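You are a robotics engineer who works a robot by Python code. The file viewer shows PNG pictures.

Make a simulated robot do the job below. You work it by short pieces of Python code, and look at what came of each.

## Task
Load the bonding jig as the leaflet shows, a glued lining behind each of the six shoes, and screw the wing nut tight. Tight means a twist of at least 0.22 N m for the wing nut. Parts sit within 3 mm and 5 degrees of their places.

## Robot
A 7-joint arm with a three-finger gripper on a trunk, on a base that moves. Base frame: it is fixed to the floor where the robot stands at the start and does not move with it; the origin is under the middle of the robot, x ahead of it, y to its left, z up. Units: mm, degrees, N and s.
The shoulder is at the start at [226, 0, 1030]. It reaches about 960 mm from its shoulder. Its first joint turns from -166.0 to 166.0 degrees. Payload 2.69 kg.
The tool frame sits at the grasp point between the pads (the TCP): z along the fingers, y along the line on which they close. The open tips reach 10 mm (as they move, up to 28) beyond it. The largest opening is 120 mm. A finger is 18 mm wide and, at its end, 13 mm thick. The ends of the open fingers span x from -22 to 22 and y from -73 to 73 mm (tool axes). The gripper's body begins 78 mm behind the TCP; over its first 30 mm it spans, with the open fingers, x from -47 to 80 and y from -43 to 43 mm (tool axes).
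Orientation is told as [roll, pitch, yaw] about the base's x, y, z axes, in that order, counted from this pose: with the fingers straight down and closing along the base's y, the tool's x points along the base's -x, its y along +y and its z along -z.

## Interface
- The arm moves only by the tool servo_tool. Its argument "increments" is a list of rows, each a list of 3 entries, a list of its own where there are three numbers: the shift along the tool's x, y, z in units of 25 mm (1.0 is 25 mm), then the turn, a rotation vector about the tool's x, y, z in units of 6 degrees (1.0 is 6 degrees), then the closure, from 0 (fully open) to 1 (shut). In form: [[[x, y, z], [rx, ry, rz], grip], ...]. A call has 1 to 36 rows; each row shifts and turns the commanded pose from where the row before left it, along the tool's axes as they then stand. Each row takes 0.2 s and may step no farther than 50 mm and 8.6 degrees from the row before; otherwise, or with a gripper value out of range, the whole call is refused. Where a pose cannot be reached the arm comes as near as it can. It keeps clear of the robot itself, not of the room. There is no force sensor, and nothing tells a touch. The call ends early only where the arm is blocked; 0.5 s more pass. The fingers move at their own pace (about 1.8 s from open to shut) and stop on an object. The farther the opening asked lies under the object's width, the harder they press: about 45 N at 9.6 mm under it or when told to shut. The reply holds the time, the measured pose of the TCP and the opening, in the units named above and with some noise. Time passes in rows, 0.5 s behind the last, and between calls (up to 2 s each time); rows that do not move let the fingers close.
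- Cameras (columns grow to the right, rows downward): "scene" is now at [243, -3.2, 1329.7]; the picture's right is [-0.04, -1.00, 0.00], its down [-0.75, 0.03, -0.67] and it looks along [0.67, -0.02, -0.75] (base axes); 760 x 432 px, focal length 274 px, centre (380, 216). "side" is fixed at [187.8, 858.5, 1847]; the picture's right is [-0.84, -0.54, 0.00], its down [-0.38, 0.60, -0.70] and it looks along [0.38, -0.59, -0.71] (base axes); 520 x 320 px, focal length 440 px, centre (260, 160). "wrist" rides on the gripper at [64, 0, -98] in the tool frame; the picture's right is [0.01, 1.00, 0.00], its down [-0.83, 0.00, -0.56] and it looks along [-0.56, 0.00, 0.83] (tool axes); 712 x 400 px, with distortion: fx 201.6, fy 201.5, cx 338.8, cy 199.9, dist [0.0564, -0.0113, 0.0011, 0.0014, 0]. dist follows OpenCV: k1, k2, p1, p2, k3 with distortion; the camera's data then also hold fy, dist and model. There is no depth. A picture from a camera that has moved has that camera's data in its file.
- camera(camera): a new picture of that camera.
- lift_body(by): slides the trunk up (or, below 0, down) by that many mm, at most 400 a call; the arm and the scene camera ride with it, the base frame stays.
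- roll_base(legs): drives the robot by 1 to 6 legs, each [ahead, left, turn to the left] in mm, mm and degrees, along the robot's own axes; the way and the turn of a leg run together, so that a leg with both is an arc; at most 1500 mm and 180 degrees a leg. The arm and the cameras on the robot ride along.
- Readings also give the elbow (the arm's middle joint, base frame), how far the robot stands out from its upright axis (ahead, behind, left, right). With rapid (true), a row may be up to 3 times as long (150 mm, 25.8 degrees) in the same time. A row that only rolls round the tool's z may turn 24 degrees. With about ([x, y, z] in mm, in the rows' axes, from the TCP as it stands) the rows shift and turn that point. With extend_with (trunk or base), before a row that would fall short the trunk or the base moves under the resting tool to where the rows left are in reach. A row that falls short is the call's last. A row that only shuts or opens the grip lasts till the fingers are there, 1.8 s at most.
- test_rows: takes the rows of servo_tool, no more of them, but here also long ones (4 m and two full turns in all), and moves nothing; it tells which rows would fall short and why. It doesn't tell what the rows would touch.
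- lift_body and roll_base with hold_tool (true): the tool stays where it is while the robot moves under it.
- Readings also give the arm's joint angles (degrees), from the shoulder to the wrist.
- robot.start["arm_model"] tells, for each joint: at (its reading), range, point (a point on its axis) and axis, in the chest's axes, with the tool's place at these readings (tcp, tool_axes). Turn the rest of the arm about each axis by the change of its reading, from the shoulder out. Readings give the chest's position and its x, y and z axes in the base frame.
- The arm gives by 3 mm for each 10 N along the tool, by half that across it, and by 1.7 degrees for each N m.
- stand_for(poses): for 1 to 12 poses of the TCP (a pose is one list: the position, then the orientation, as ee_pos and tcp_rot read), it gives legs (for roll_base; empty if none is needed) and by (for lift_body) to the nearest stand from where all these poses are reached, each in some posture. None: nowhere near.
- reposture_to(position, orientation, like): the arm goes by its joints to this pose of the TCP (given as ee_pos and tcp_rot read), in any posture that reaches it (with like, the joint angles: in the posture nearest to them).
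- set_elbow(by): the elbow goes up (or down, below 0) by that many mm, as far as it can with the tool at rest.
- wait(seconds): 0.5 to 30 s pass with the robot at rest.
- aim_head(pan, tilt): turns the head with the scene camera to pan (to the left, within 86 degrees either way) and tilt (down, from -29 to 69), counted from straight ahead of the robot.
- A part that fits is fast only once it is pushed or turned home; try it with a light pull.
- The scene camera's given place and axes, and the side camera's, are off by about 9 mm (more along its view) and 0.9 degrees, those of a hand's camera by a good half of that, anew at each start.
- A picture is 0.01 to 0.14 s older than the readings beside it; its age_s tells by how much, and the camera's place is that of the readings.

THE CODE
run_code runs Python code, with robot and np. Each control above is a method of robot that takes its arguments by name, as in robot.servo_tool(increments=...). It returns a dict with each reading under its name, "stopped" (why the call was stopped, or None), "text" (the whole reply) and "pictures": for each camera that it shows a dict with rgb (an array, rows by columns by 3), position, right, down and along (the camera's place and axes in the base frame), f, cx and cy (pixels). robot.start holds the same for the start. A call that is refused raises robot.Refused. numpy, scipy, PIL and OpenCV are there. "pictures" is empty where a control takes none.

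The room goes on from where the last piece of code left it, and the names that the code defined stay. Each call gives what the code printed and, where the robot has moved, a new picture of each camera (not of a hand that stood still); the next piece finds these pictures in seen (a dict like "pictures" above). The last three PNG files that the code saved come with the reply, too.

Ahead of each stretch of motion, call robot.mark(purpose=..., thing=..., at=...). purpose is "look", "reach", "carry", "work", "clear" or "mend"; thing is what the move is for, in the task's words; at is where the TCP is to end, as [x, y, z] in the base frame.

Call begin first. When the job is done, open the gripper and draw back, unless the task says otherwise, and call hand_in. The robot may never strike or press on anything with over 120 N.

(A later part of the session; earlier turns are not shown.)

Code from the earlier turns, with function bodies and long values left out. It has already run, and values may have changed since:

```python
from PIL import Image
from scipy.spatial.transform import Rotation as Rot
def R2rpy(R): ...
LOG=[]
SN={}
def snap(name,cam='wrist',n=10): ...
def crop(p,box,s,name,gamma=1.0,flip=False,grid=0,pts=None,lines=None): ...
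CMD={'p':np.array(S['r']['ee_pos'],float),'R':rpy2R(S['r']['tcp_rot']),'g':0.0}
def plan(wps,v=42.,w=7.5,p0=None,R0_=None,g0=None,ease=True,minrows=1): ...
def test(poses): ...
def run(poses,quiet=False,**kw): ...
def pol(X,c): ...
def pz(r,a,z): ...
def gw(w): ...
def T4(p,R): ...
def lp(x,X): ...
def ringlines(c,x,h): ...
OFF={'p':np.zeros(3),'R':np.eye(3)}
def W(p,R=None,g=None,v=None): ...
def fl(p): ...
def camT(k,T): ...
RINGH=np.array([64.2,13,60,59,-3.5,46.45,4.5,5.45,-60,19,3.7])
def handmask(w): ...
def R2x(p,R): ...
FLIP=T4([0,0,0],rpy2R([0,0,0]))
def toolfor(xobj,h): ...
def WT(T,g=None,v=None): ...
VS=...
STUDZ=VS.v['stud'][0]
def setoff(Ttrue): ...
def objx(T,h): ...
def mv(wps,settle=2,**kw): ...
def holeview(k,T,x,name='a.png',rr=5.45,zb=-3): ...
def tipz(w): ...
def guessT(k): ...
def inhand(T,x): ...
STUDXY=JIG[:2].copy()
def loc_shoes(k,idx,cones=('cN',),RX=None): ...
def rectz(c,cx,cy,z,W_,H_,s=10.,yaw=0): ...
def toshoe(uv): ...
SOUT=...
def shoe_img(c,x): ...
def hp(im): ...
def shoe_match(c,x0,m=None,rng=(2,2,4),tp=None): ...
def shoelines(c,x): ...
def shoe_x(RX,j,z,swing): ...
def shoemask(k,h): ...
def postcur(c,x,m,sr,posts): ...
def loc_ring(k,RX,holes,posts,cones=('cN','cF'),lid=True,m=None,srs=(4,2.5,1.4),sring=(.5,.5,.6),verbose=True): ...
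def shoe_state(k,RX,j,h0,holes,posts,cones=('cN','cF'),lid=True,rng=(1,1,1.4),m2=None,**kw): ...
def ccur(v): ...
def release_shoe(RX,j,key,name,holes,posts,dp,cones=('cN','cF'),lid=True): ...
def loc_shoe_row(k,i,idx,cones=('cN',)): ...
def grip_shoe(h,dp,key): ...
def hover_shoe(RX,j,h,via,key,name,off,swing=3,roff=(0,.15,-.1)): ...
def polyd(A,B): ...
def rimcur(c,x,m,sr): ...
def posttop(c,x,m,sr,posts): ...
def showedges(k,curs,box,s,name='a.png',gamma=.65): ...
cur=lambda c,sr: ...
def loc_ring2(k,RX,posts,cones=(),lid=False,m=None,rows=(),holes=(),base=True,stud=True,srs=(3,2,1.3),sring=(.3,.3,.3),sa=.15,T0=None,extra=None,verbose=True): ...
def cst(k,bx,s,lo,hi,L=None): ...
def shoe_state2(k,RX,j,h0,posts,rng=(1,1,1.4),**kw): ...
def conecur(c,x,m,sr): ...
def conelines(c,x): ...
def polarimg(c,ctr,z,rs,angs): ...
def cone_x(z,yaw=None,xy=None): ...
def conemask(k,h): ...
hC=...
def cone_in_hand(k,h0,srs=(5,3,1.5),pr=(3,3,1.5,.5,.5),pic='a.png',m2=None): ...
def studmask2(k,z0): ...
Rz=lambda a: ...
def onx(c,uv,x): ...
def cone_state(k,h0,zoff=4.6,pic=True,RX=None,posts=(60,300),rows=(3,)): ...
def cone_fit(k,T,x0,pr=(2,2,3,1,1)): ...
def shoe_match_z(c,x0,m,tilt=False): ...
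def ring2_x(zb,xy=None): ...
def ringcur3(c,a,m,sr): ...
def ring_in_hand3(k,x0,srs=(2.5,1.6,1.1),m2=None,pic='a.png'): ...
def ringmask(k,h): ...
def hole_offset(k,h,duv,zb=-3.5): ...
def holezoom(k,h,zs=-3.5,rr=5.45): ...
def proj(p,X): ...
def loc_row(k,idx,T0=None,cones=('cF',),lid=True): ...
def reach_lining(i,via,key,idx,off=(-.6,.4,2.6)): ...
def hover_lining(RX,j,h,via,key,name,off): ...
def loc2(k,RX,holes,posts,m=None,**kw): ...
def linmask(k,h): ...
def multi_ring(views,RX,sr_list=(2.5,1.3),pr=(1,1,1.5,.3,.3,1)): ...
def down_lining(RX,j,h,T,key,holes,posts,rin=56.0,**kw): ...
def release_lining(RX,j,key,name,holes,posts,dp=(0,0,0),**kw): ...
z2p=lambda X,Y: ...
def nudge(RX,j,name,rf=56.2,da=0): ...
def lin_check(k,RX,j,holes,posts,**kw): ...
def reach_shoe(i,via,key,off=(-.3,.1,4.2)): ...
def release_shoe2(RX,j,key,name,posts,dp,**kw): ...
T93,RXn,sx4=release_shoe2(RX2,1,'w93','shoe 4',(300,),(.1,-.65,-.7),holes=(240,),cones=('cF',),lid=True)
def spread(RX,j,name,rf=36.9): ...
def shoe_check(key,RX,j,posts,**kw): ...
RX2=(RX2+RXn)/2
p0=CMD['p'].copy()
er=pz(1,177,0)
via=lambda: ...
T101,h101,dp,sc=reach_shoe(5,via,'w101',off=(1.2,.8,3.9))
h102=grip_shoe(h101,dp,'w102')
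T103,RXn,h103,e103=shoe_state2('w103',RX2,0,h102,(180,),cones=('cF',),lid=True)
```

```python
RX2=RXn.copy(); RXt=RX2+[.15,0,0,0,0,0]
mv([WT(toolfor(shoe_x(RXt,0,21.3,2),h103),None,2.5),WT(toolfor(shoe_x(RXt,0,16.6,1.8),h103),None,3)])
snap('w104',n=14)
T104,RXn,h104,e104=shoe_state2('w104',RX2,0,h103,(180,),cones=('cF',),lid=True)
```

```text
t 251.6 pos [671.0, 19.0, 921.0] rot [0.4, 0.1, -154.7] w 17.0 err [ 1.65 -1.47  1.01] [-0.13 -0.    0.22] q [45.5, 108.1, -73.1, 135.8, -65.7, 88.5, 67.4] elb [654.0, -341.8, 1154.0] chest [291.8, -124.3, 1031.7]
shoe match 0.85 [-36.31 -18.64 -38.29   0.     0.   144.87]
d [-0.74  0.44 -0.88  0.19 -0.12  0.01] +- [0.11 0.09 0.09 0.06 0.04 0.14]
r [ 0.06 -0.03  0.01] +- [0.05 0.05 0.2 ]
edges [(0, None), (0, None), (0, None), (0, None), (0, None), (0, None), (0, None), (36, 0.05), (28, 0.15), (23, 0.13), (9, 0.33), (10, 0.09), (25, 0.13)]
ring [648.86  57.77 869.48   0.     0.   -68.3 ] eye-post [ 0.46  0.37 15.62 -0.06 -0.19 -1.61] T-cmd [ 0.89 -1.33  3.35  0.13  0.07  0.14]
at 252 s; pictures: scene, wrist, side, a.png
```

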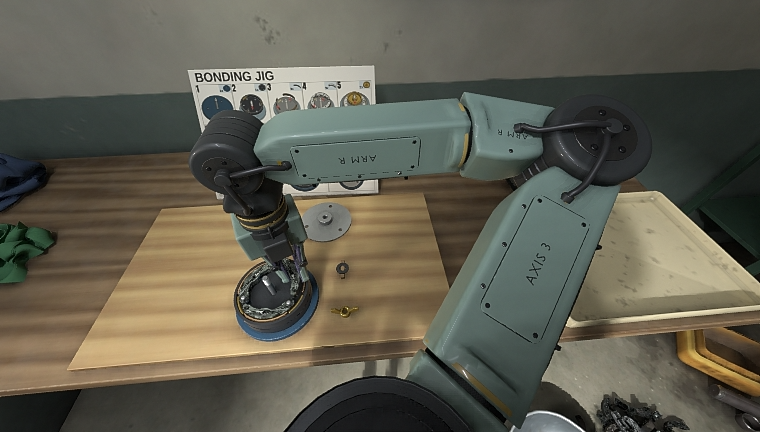

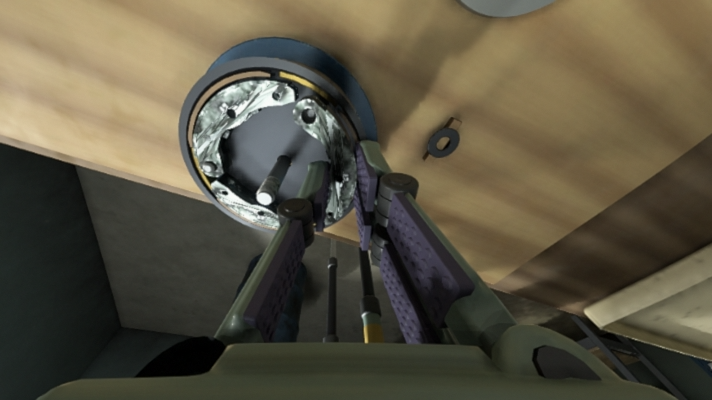

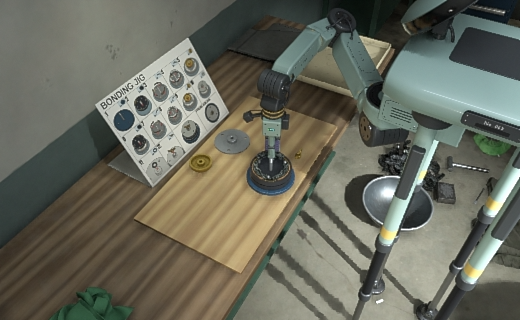

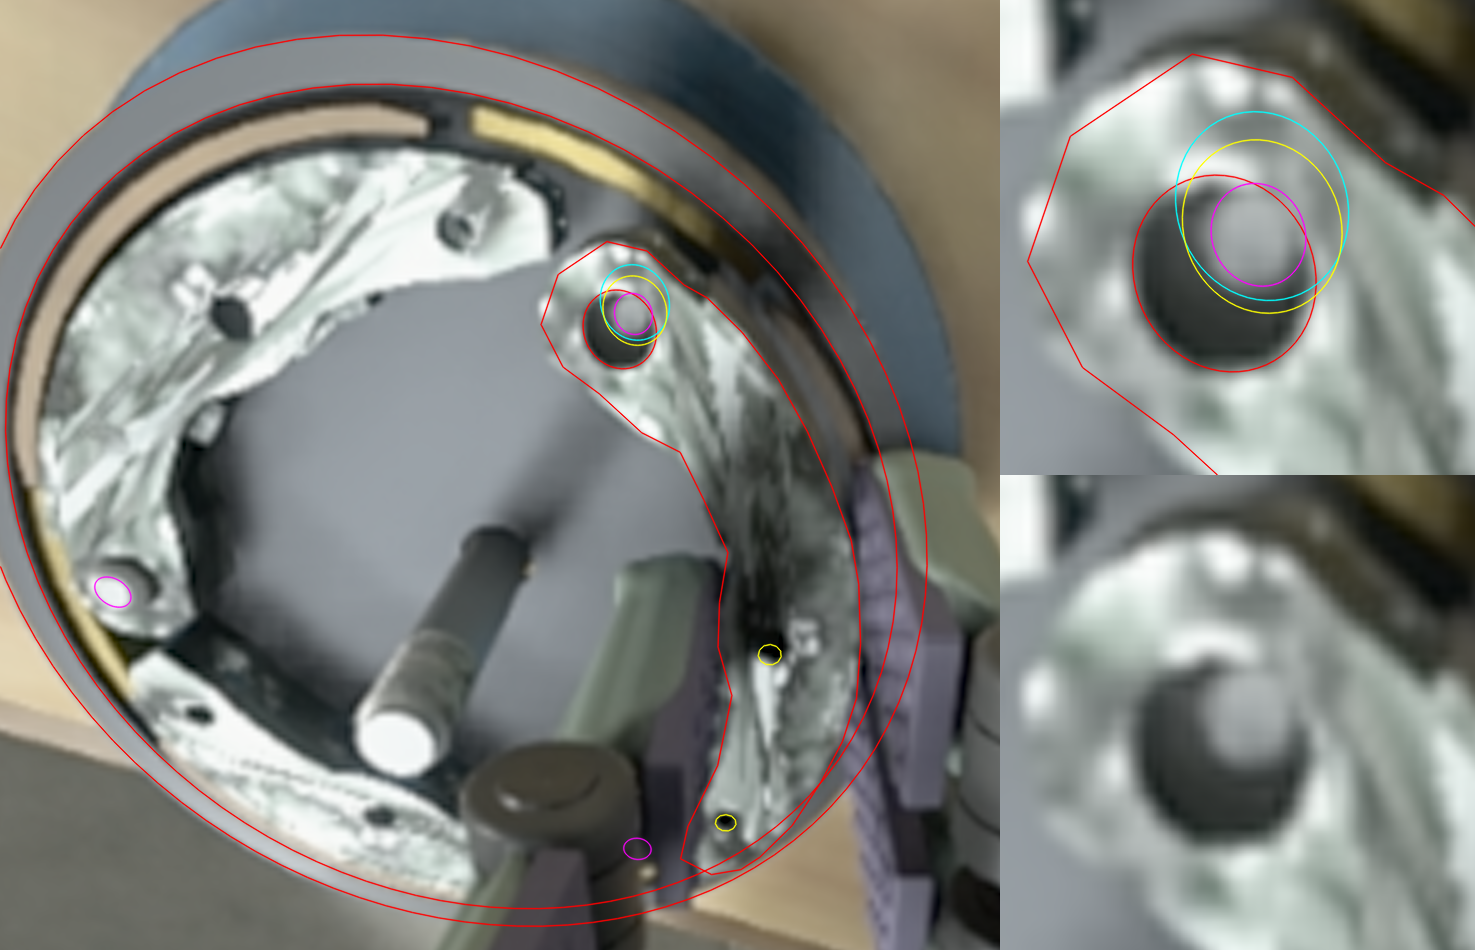

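```python
RX2=RXn.copy()
mv([WT(toolfor(shoe_x(RX2,0,14.6,1.5),h104),None,1.5),WT(toolfor(shoe_x(RX2,0,11,1.),h104),None,3),WT(toolfor(shoe_x(RX2,0,7.7,-.3),h104),None,2.5)])
snap('w105',n=14)
T105,RXn,h105,e105=shoe_state2('w105',RX2,0,h104,(180,),cones=('cF',),lid=True)
```

```text
t 253.3 pos [669.6, 18.3, 912.6] rot [0.3, 0.0, -152.9] w 17.0 err [-0.52 -0.95  0.49] [-0.14 -0.07  0.11] q [45.4, 107.4, -74.3, 136.2, -66.9, 88.2, 65.9] elb [656.2, -341.3, 1148.4] chest [291.8, -124.3, 1031.7]
shoe match 0.85 [-36.3  -18.64 -38.29   0.     0.   144.89]
d [-0.35  0.61  0.14  0.01 -0.26 -0.02] +- [0.11 0.08 0.07 0.05 0.05 0.14]
r [-0.18  0.14  0.09] +- [0.05 0.05 0.21]
edges [(0, None), (0, None), (0, None), (0, None), (0, None), (0, None), (0, None), (44, 0.09), (30, 0.15), (23, 0.18), (9, 0.44), (9, 0.1), (23, 0.12)]
ring [648.68  57.91 869.48   0.     0.   -68.21] eye-post [ 0.03  0.4   8.07 -0.22 -0.25  0.13] T-cmd [ 0.54 -0.53  3.73 -0.09 -0.18  0.04]
at 253 s; pictures: scene, wrist, side, a.png
```

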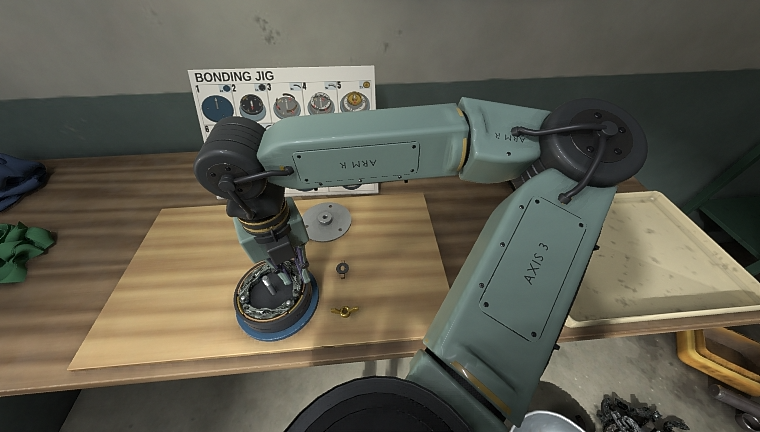

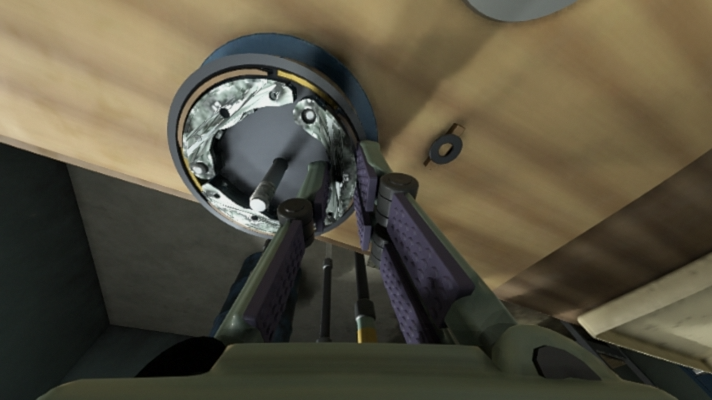

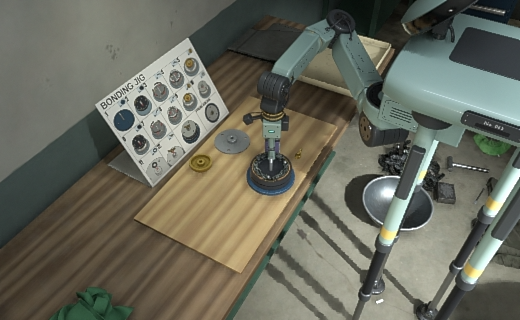

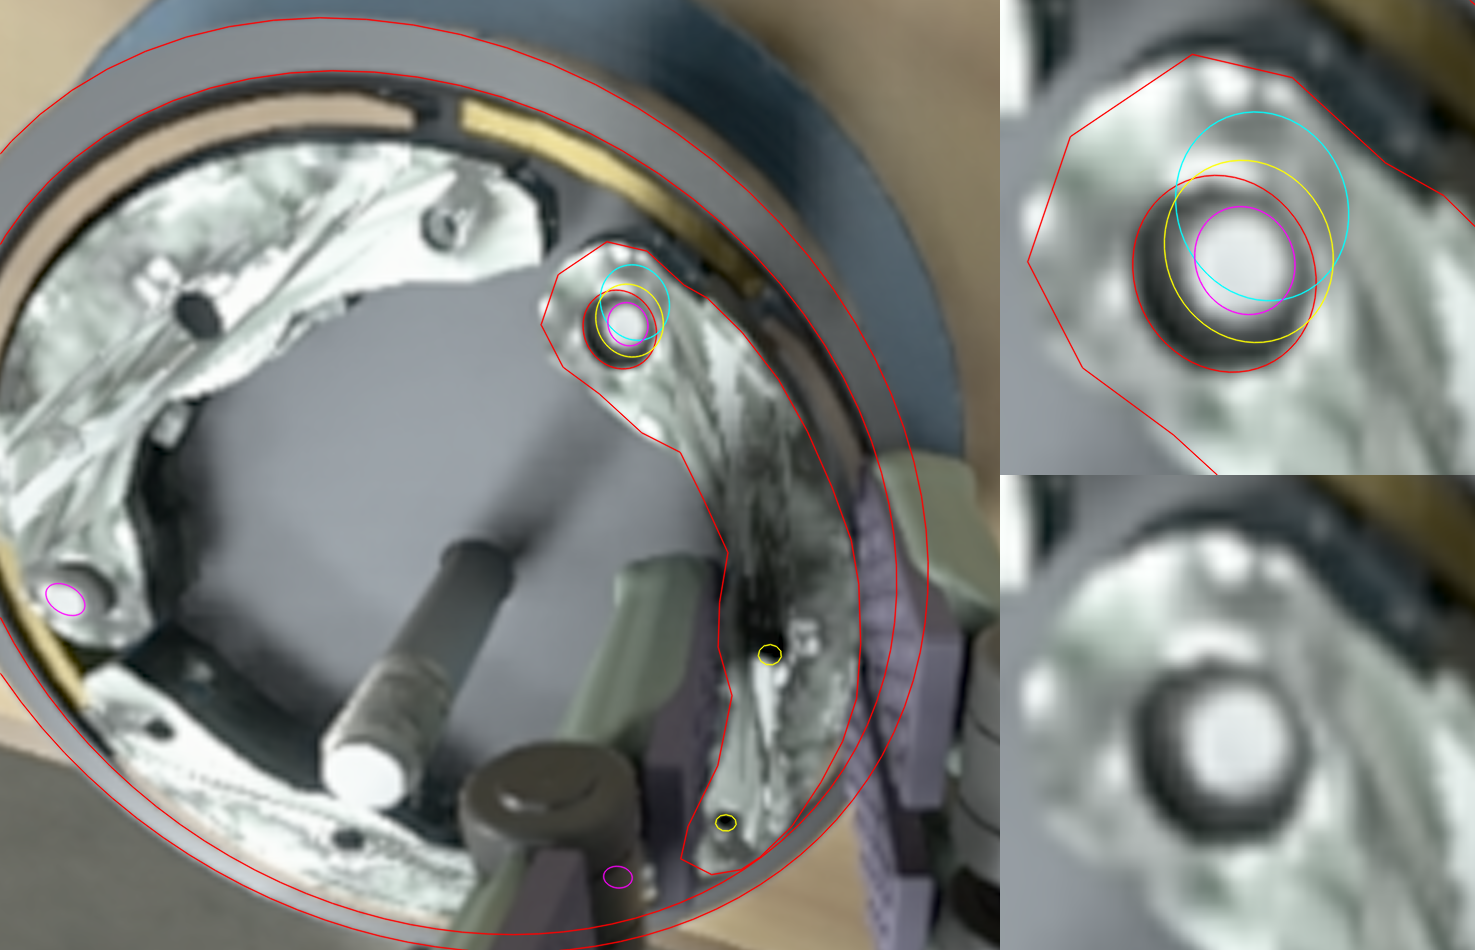

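```python
RX2=RXn.copy()
T106,RXn,sx6=release_shoe2(RX2,0,'w106','shoe 6',(180,),(.1,-.55,-.5),cones=('cF',),lid=True)
c=camT('w106',T106); m=handmask(25.5)|studmask2('w106',870)
print('bump6',pol(lp(sx6,SOUT),RXn)[:,0].min())
for j in (1,2):
    s=shoe_match(c,shoe_x(RXn,j,1,0),m=m,rng=(1,1,2.7)); print(j,s-shoe_x(RXn,j,1,0),pol(lp(s,SOUT),RXn)[:,0].min())
```

```text
t 254.8 pos [670.2, 17.3, 912.6] rot [0.3, 0.0, -152.9] w 25.4 err [-0.02 -1.4   0.39] [-0.14 -0.07  0.11] q [45.6, 107.3, -74.2, 136.3, -66.9, 88.2, 65.8] elb [653.8, -343.3, 1148.0] chest [291.7, -124.3, 1031.8]
d [-0.26  0.1  -0.31  0.1  -0.15 -0.05] +- [0.14 0.09 0.07 0.05 0.06 0.16]
r [ 0.08 -0.02  0.54] +- [0.06 0.05 0.27]
edges [(0, None), (0, None), (0, None), (0, None), (0, None), (0, None), (0, None), (46, 0.09), (32, 0.11), (23, 0.22), (9, 0.5), (5, 0.14), (24, 0.15)]
shoe match 0.86 [694.94  50.98 870.48   0.     0.    -9.38]
shoe vs place [ 0.14 -0.72 -0.04  0.    0.   -1.71] 0.857115678097789
bump6 35.94214642765658
shoe match 0.83 [631.78 100.69 870.48   0.     0.   111.57]
1 [ 0.67 -0.17  0.    0.    0.   -0.76] 36.09473883841504
shoe match 0.7 [620.11  21.6  870.48   0.     0.   231.59]
2 [-0.26  0.47  0.    0.    0.   -0.74] 36.16940026951647
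at 255 s; pictures: scene, wrist, side, a.png
```

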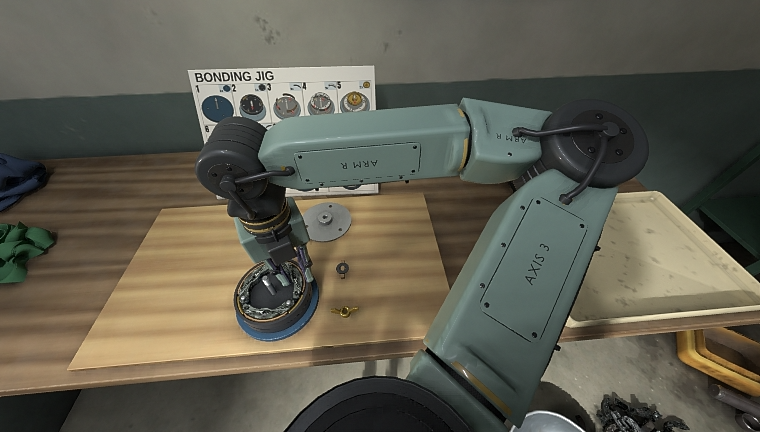

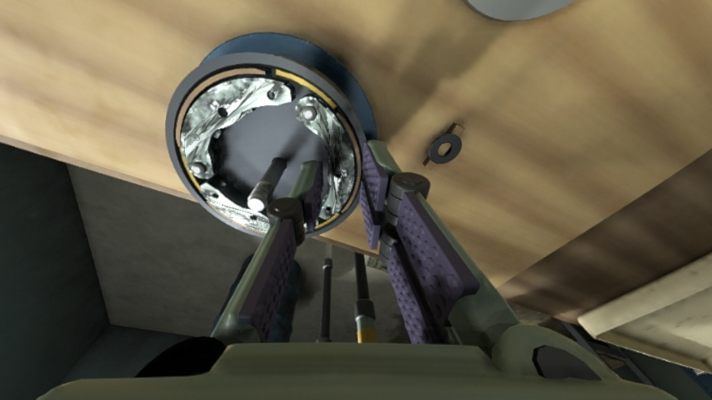

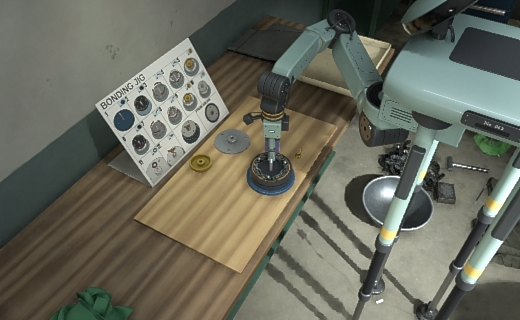

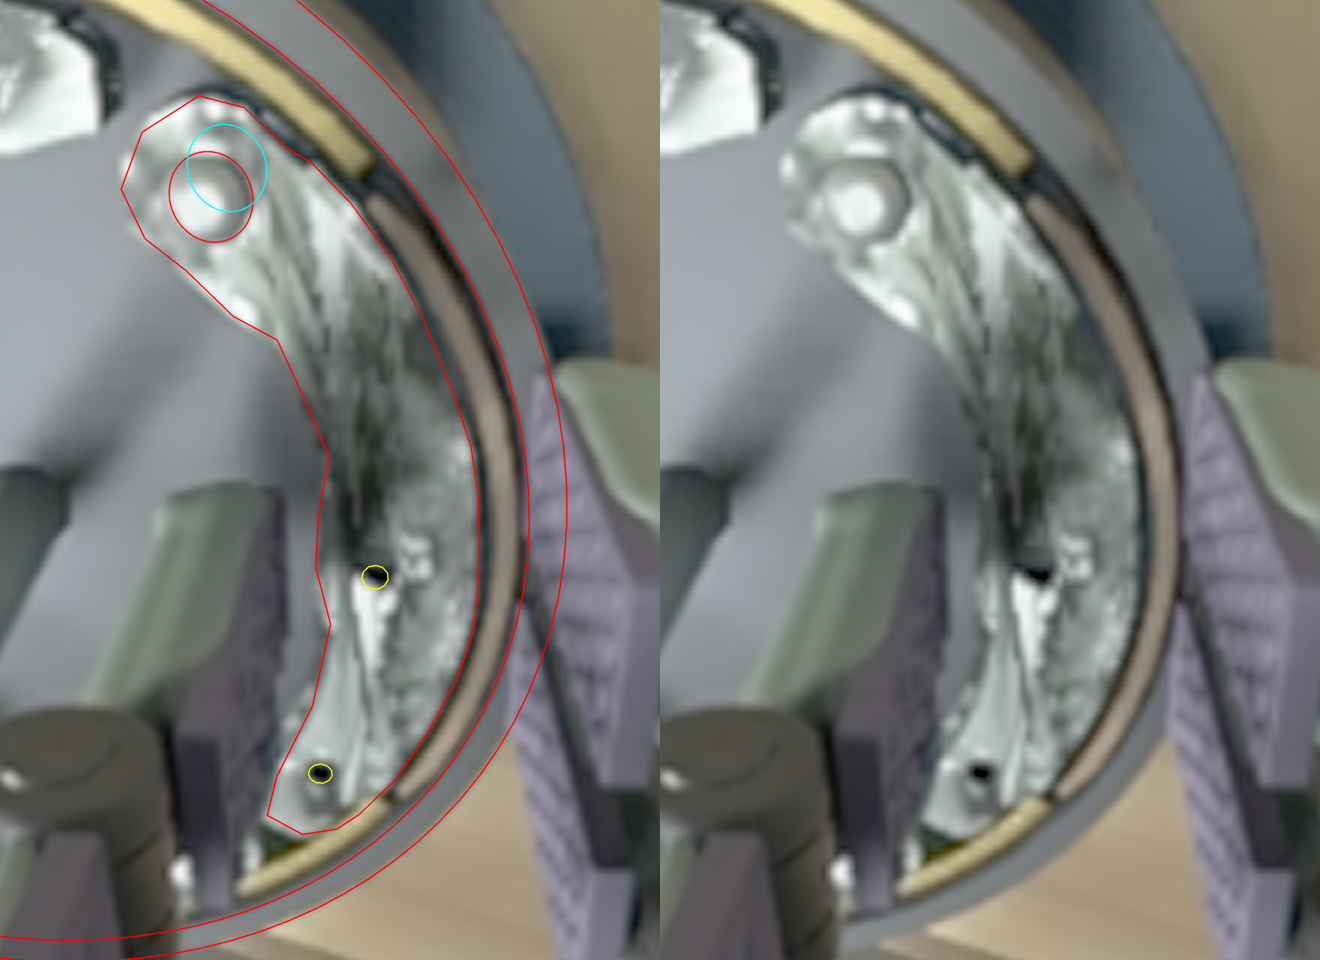

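```python
RX2=np.r_[(RX2[:2]+RXn[:2]+np.array([649.4,57.8]))/3,869.48,0,0,-68.3]; cF=VS.v['cF']; yawc=RX2[5]+60-40-90
pg=np.r_[cF,847.5-4.5+tipz(73)]; print(pg,yawc,RX2)
robot.mark(purpose='reach',thing='cone 2',at=fl(pg))
p0=CMD['p'].copy(); OFF['p']=np.array([.3,-.8,3.8]); OFF['R']=Rot.from_rotvec(np.radians([0,.1,-.1])).as_matrix()
ps=plan([(p0+[0,0,22],None,gw(25.5),14),(p0+[45,22,30],None,gw(28),30),W([800,92,922],[0,0,yawc],gw(80)),W(pg+[-8,-4,34],[0,0,yawc],gw(88)),W(pg+[0,0,18],[0,0,yawc],gw(88),22),W(pg,[0,0,yawc],gw(88),11)],v=36,w=8.3)
test(ps); run(ps+[ps[-1]]*2); snap('w107',n=12)
T107=guessT('w107'); h0=inhand(T107,np.r_[cF,847.5,0,0,0]); h0[5]=0; print(h0); h107=cone_in_hand('w107',h0)
```

```text
[866.92 127.83 866.79] -138.3 [648.95  57.87 869.48   0.     0.   -68.3 ]
13 rows: every row is in reach
t 257.9 pos [866.9, 126.4, 864.3] rot [-0.1, -0.1, -138.0] w 87.9 err [ 0.28 -2.23  1.31] [0.01 0.24 0.2 ] q [19.9, 100.7, -89.7, 94.2, -79.2, 89.5, 32.4] elb [738.1, -211.2, 1098.6] chest [291.6, -123.8, 1028.0]
[ -0.02  -0.55 -19.87   0.11   0.15   0.  ]
a [  0.8   -0.19 -19.42   0.16   0.23] +- [0.05 0.03 0.1  0.13 0.14]
edges [(40, 0.08), (20, 0.08), (19, 0.09), (16, 0.09), (10, 0.17)]
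at 258 s; pictures: scene, wrist, side, a.png
```

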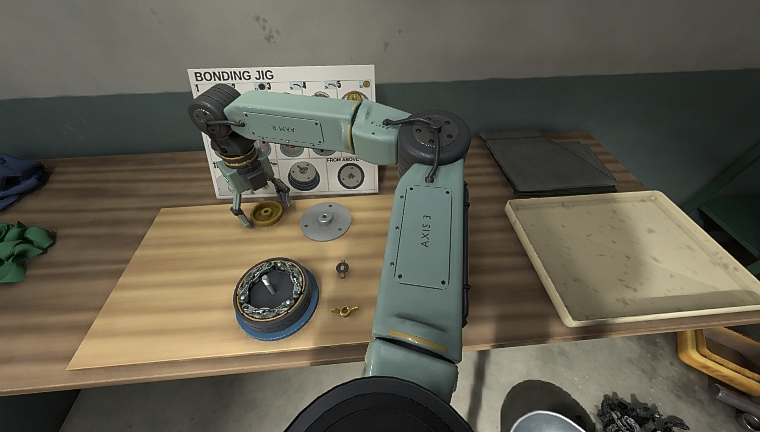

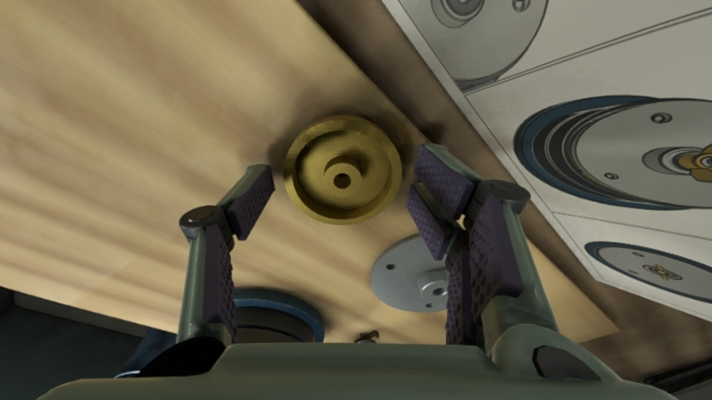

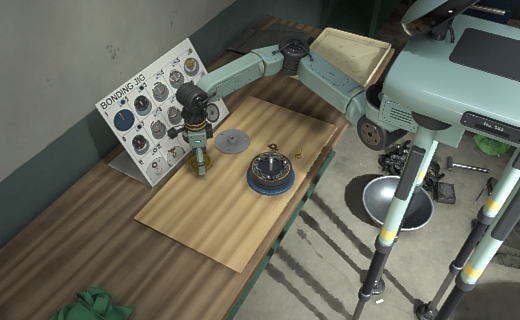

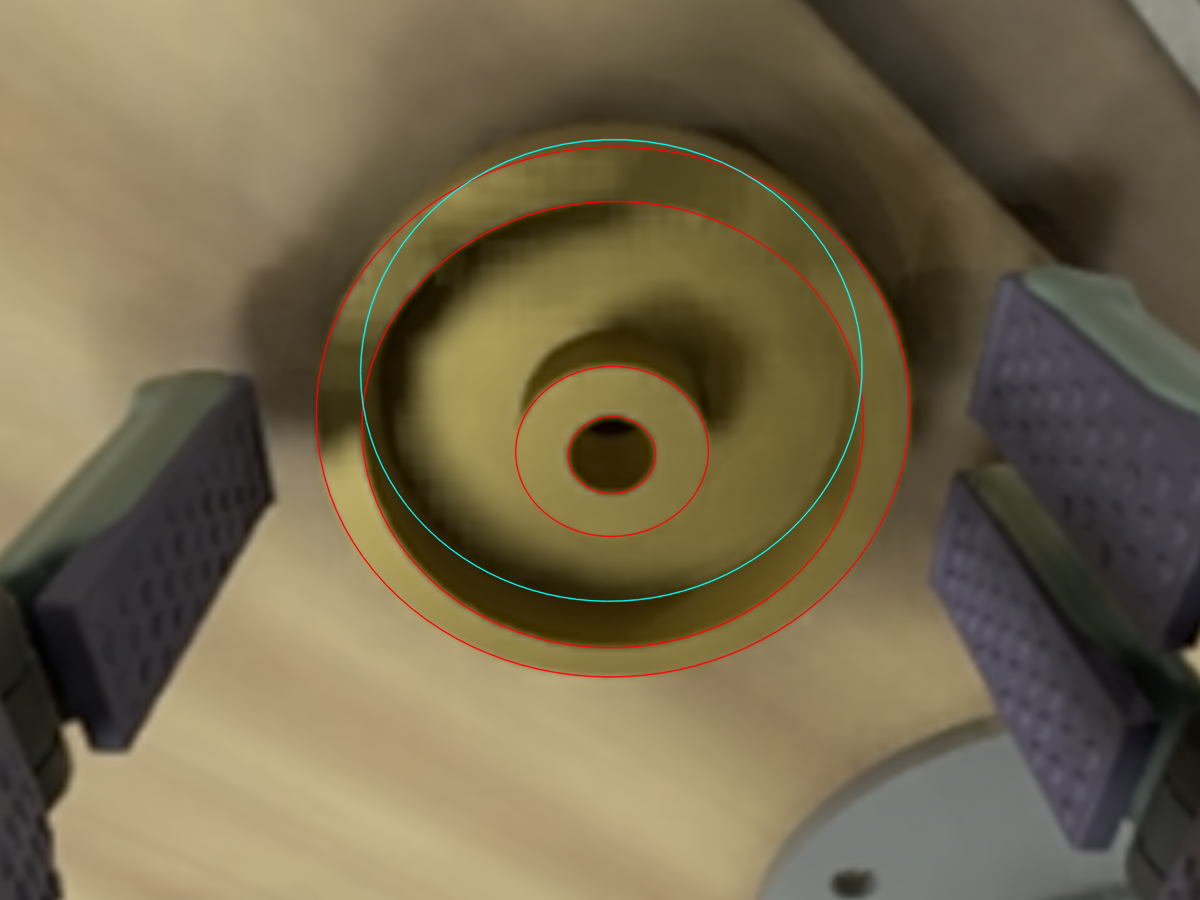

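```python
import inspect
print(CMD, OFF)
print(R2x(T107) if False else T107, h107, RX2, yawc)
```

```text
{'p': array([866.62, 128.63, 862.99]), 'R': array([[ 0.75,  0.67,  0.  ],
       [ 0.67, -0.75,  0.  ],
       [ 0.  ,  0.  , -1.  ]]), 'g': np.float64(0.2666666666666667)} {'p': array([ 0.3, -0.8,  3.8]), 'R': array([[ 1.,  0.,  0.],
       [-0.,  1., -0.],
       [-0., -0.,  1.]])}
[[  0.74   0.67  -0.   867.33]
 [  0.67  -0.74  -0.   127.42]
 [ -0.    -0.    -1.   867.36]
 [  0.     0.     0.     1.  ]] [  0.8   -0.19 -19.42   0.16   0.23   0.  ] [648.95  57.87 869.48   0.     0.   -68.3 ] -138.3
at 258 s; pictures: none, as the robot has not moved
```

```python
crop(SN['w107'],(0,0,712,400),2,'a.png',gamma=.8)
for l in LOG[-30:]:
    print(l.get('time_s'), l.get('ee_pos'), l.get('tcp_rot'), l.get('width'))
print(hC)
```

```text
184.6 [675.6, 8.8, 920.7] [-0.1, 0.1, -151.1] 2.7
186.1 [676.0, 9.5, 910.1] [1.7, 0.2, -152.0] 2.7
187.3 [677.0, 7.3, 911.7] [1.6, 0.3, -152.1] 13.0
189.6 [678.9, 1.7, 901.0] [0.4, -0.2, -151.1] 16.0
193.3 [878.9, 226.1, 866.0] [0.2, -0.4, -87.4] 16.0
194.9 [876.2, 226.8, 866.8] [0.2, -0.3, -87.4] 2.8
200.6 [594.4, 57.1, 923.7] [0.1, -0.1, 88.3] 2.8
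202.1 [592.5, 60.2, 908.8] [-0.3, 0.1, 87.9] 2.8
203.0 [592.1, 59.9, 910.4] [-0.6, 0.0, 87.9] 12.9
205.5 [587.4, 58.6, 900.3] [-0.1, 0.0, 90.8] 15.9
211.7 [757.9, 326.0, 866.7] [0.2, -0.1, -93.0] 28.7
213.0 [757.4, 325.3, 867.3] [0.2, -0.1, -93.0] 17.2
216.1 [675.2, 92.7, 928.1] [-0.1, -0.1, -35.5] 17.2
217.6 [673.1, 95.3, 919.5] [0.3, 0.2, -35.4] 17.2
219.5 [674.7, 96.4, 911.3] [-0.4, 0.3, -33.9] 17.2
221.0 [674.6, 93.8, 912.2] [-0.3, 0.2, -33.8] 25.0
224.5 [814.7, 327.1, 867.6] [0.1, 0.2, -93.2] 29.4
225.6 [812.5, 328.0, 867.4] [0.1, 0.2, -93.2] 17.2
231.5 [604.3, 59.4, 927.2] [0.1, 0.3, 84.9] 17.2
233.0 [606.2, 59.9, 920.3] [0.0, -0.2, 84.8] 17.2
234.7 [604.8, 59.6, 911.1] [0.3, -0.1, 86.7] 17.2
236.2 [604.8, 59.1, 913.3] [0.2, -0.1, 86.7] 25.5
238.3 [599.0, 60.7, 904.4] [0.3, -0.1, 86.6] 32.4
244.6 [870.6, 330.7, 867.4] [0.3, -0.3, -93.1] 29.5
246.2 [870.9, 332.8, 866.8] [0.3, -0.3, -93.1] 17.0
250.1 [669.7, 17.8, 927.1] [0.0, -0.3, -154.6] 17.0
251.6 [671.0, 19.0, 921.0] [0.4, 0.1, -154.7] 17.0
253.3 [669.6, 18.3, 912.6] [0.3, 0.0, -152.9] 17.0
254.8 [670.2, 17.3, 912.6] [0.3, 0.0, -152.9] 25.4
257.9 [866.9, 126.4, 864.3] [-0.1, -0.1, -138.0] 87.9
[ -0.08  -0.06 -19.25  -0.44  -0.2    0.  ]
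at 258 s; pictures: a.png
```

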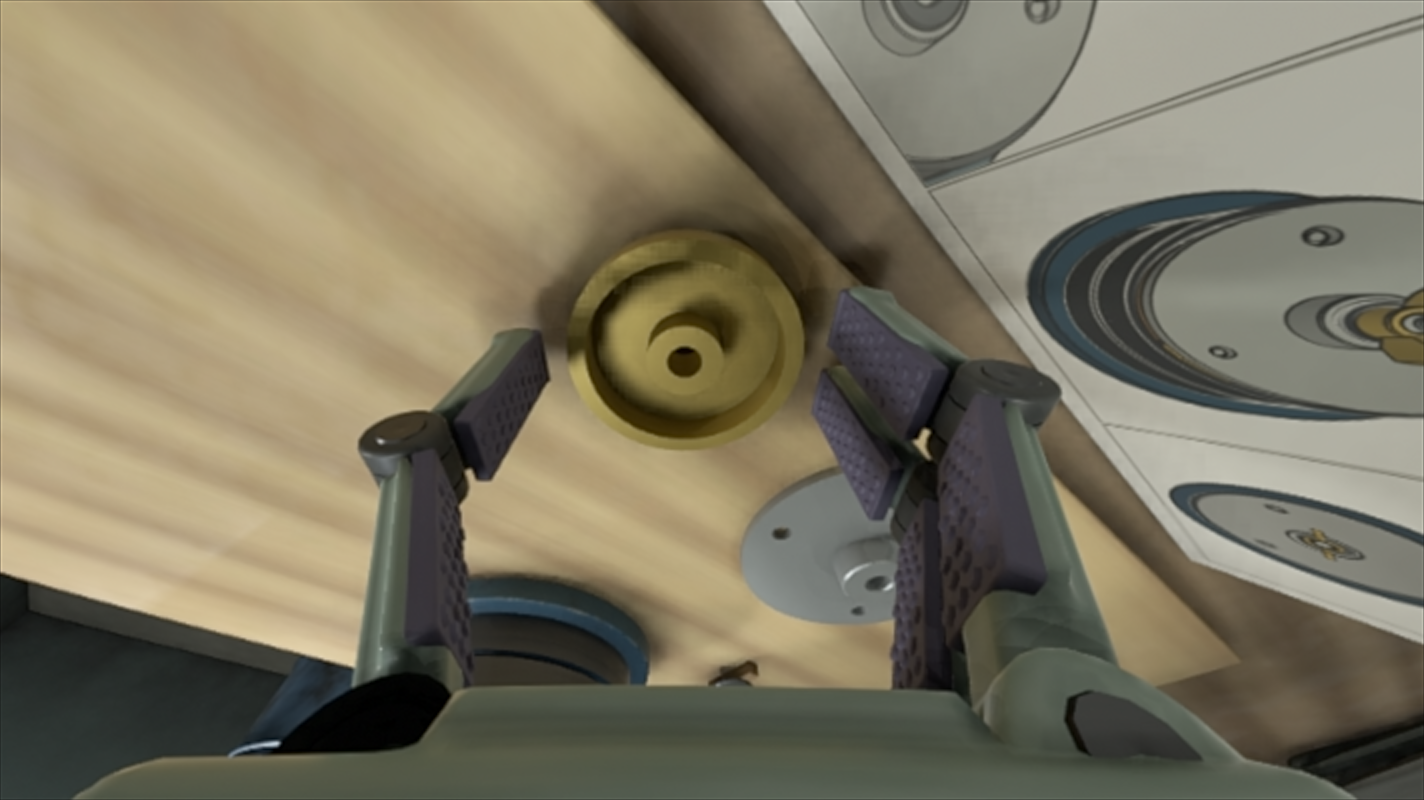

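```python
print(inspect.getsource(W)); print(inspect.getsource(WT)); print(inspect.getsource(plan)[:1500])
dp=T107[:3,:3]@FLIP[:3,:3].T@np.r_[h107[:2],0]; print(dp)
p=CMD['p']+dp; R=CMD['R'].copy()
robot.mark(purpose='reach',thing='second cone',at=fl(p))
run([(p,R,gw(80))]+[(p,R,gw(62))]*3)
snap('w108')
hC2=cone_in_hand('w108',np.r_[0,0,-19.4,0,0,0]); print(hC2)
```

```text
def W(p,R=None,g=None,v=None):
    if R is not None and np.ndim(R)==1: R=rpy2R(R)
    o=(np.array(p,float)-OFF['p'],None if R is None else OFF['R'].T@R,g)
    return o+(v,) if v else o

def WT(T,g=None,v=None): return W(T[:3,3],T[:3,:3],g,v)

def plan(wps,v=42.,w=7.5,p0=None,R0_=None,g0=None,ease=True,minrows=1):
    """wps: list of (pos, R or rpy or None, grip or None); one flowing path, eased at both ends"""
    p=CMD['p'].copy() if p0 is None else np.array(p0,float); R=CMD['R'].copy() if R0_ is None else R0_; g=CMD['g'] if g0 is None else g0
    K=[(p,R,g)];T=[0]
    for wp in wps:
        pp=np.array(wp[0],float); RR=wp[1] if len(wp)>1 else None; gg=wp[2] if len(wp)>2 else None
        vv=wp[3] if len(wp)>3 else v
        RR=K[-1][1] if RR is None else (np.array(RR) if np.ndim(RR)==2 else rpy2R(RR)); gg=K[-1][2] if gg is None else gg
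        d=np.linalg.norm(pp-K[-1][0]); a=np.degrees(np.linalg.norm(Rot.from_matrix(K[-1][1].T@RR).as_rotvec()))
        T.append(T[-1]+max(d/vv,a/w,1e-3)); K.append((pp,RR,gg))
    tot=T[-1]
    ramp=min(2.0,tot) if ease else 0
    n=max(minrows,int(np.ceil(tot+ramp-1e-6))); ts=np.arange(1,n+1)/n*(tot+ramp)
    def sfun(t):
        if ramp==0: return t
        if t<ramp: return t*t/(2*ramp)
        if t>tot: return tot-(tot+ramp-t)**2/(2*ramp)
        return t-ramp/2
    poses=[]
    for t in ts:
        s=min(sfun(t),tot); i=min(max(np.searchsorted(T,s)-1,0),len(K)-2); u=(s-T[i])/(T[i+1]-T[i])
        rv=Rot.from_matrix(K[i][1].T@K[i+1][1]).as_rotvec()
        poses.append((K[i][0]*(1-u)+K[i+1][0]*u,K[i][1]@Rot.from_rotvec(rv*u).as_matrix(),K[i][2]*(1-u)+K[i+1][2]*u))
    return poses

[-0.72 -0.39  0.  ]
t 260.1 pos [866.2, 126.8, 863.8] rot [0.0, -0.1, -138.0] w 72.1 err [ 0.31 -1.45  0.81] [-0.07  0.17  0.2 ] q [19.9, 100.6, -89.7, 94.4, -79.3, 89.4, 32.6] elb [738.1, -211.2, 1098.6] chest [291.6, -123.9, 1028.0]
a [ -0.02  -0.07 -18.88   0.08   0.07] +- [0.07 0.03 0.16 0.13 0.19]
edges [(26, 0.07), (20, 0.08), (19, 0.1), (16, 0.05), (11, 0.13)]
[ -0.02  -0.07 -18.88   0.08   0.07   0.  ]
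at 260 s; pictures: scene, wrist, side, a.png
```

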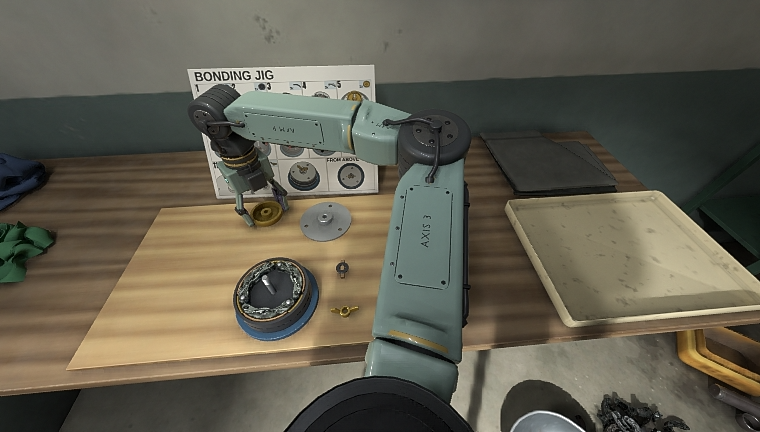

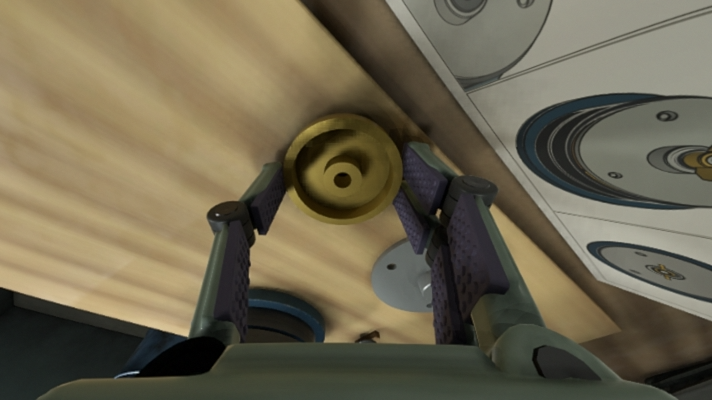

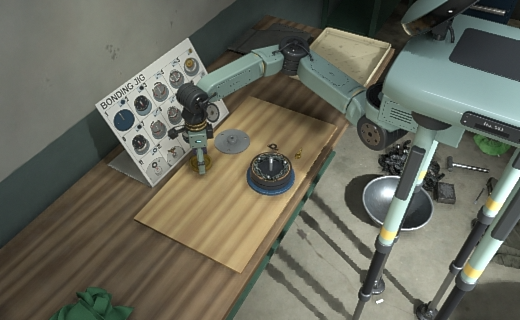

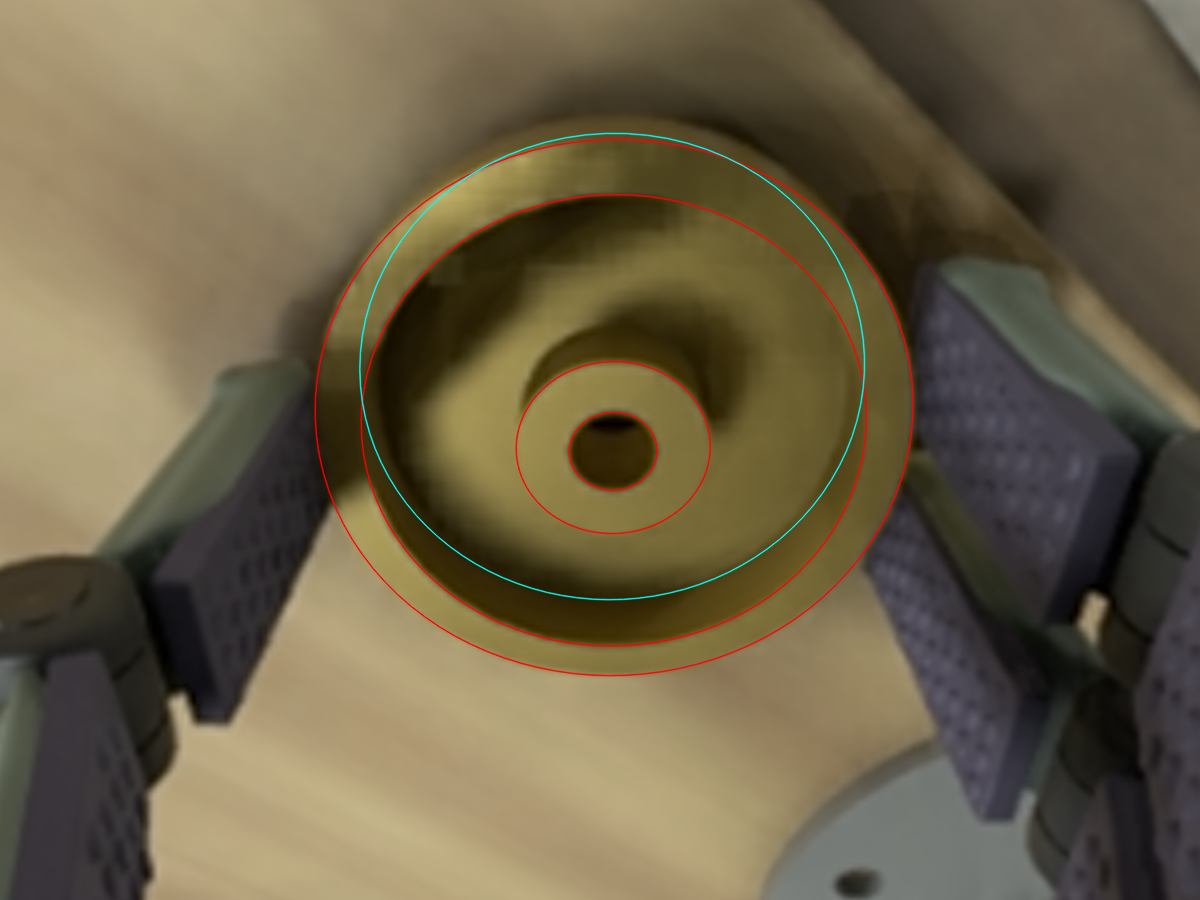

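```python
OFF['p']=np.array([-.3,-1,4.]); OFF['R']=np.eye(3)
Th=toolfor(cone_x(STUDZ+15+2.5),hC2); print(Th[:3,3],R2rpy(Th[:3,:3]))
p0=CMD['p']+OFF['p']
wps=[W(p0+[0,0,25]),W([p0[0]-45,p0[1]-15,945]),W([745,88,969],Th[:3,:3]),W([*Th[:2,3]+[8,2.5],967]),WT(Th,v=12)]
ps=plan(wps); test(ps)
robot.mark(purpose='carry',thing='second cone',at=fl(Th[:3,3]))
run(ps+[ps[-1]]*2)
snap('w109')
hC2b=cone_in_hand('w109',hC2,pic=None); print(hC2b)
T,RXn=loc_ring2('w109',RX2,(),m=conemask('w109',hC2b),stud=False)
x=objx(T,hC2b); print('cone',x, 'bottom',lp(x,[0,0,-15]), 'stud',STUDXY, T[:3,3]-CMD['p'])
showedges('w109',SN['w109']['cur'],(200,60,480,280),4)
```

```text
[649.34  57.45 957.57] [  -0.08   -0.07 -138.3 ]
10 rows: every row is in reach
t 262.6 pos [647.9, 57.5, 954.3] rot [-0.1, -0.1, -138.0] w 72.1 err [-1.74 -0.95  0.73] [-0.01  0.04  0.3 ] q [37.6, 109.5, -68.2, 132.8, -61.1, 91.6, 57.5] elb [679.1, -301.3, 1161.8] chest [290.7, -124.0, 1030.2]
a [ -0.07  -0.08 -18.84   0.1   -0.03] +- [0.06 0.03 0.15 0.14 0.19]
edges [(25, 0.12), (20, 0.11), (20, 0.05), (16, 0.08), (14, 0.1)]
[ -0.07  -0.08 -18.84   0.1   -0.03   0.  ]
d [-0.42  1.35  0.3  -0.    0.03 -0.  ] +- [0.26 0.28 0.14 0.13 0.12 0.15]
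r [ 0.04 -0.2   0.  ] +- [0.1  0.11 0.3 ]
edges [(15, 0.09), (35, 0.14), (30, 0.15), (30, 0.13)]
cone [ 648.74   59.08  939.23   -0.12    0.21 -138.13] bottom [648.69  59.05 924.23] stud [649.28  57.52] [-0.82  0.53  4.49]
at 263 s; pictures: scene, wrist, side, a.png
```

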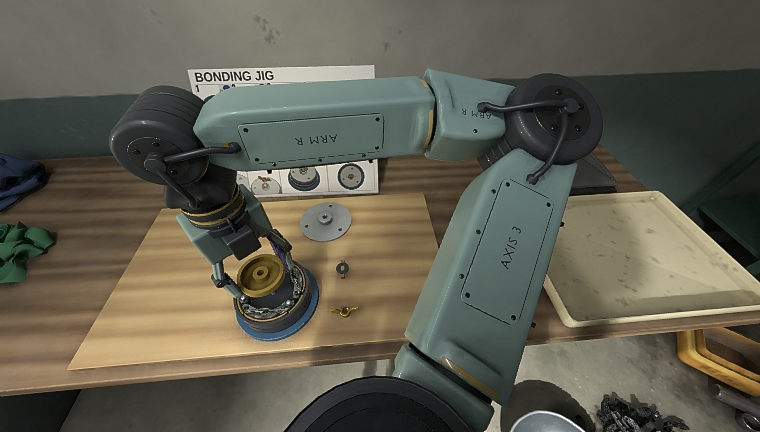

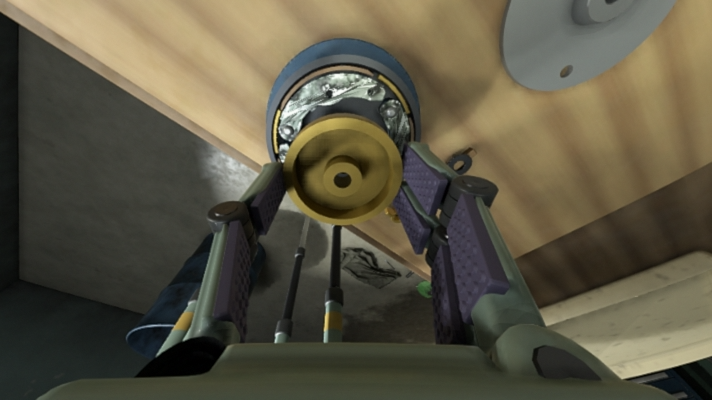

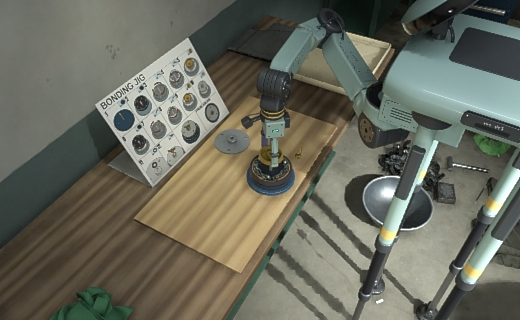

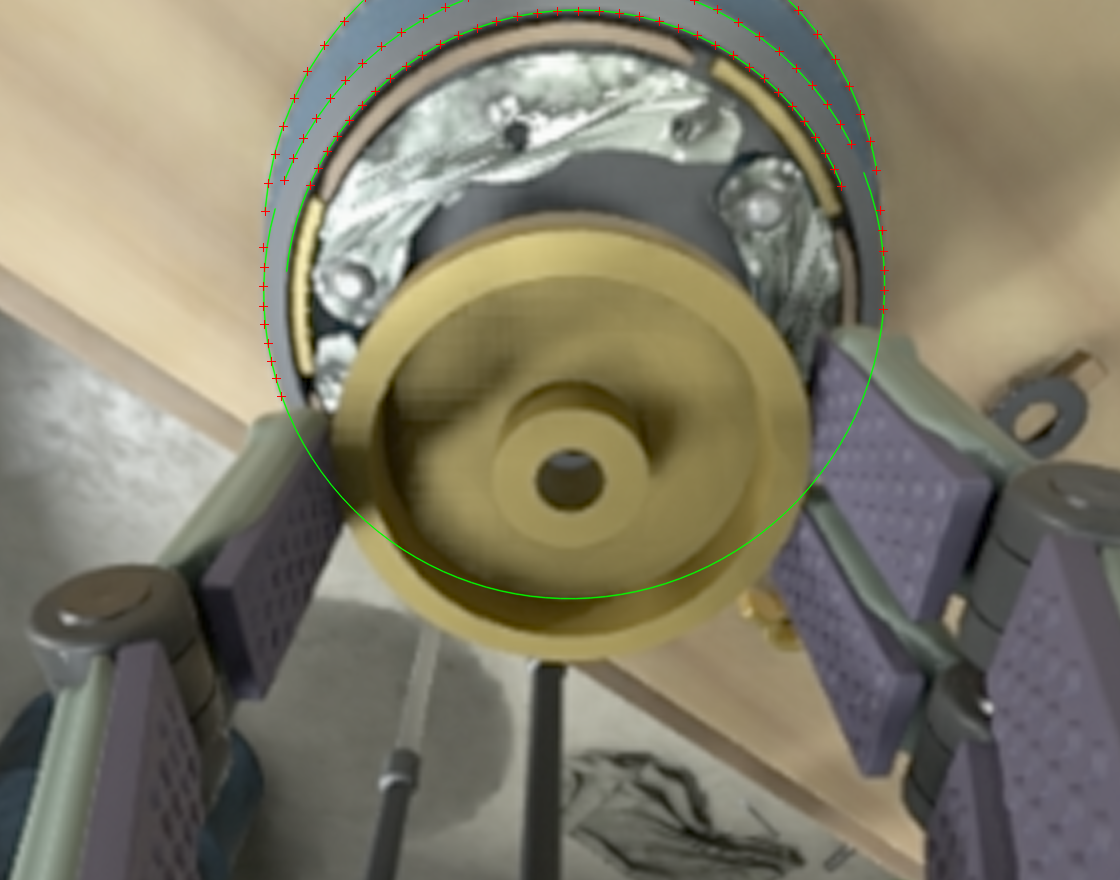

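```python
setoff(T); OFF['R']=np.eye(3); OFF['p']+=np.array([0,-.15,0])
Ta=toolfor(cone_x(STUDZ+15+1.5),hC2b); Tb=toolfor(cone_x(STUDZ+15-7),hC2b)
print(Ta[:3,3],Tb[:3,3])
robot.mark(purpose='carry',thing='second cone',at=fl(Tb[:3,3]))
mv([WT(Ta,v=2),WT(Tb,v=4)],settle=1)
snap('w110')
hC2c=cone_in_hand('w110',hC2b,pic=None); print(hC2c)
T,RXn=loc_ring2('w110',RX2,(),m=conemask('w110',hC2c),stud=False)
x=objx(T,hC2c); print('cone',x, 'bottom',lp(x,[0,0,-15]), 'stud',STUDXY, T[:3,3]-CMD['p'])
holeview('w110',T,x,zb=-15)
```

```text
[649.29  57.39 956.53] [649.29  57.39 948.03]
t 264.1 pos [649.4, 55.9, 945.5] rot [-0.2, -0.2, -138.0] w 72.1 err [-0.71 -1.11  1.96] [-0.08  0.24  0.3 ] q [37.9, 108.7, -69.6, 133.5, -62.3, 90.8, 57.3] elb [677.7, -304.8, 1157.2] chest [290.6, -124.0, 1030.3]
a [ -0.05  -0.08 -18.88   0.12  -0.04] +- [0.06 0.03 0.14 0.13 0.19]
edges [(21, 0.07), (20, 0.08), (20, 0.05), (16, 0.07), (14, 0.09)]
[ -0.05  -0.08 -18.88   0.12  -0.04   0.  ]
d [ 0.13  0.31 -0.67 -0.06 -0.   -0.  ] +- [0.23 0.27 0.14 0.14 0.12 0.15]
r [ 0.01 -0.19  0.  ] +- [0.09 0.11 0.3 ]
edges [(15, 0.06), (40, 0.14), (30, 0.17), (30, 0.09)]
cone [ 649.86   57.16  928.9    -0.14    0.25 -138.13] bottom [649.79  57.12 913.9 ] stud [649.28  57.52] [-0.14  0.06  4.24]
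at 264 s; pictures: scene, wrist, side, a.png
```

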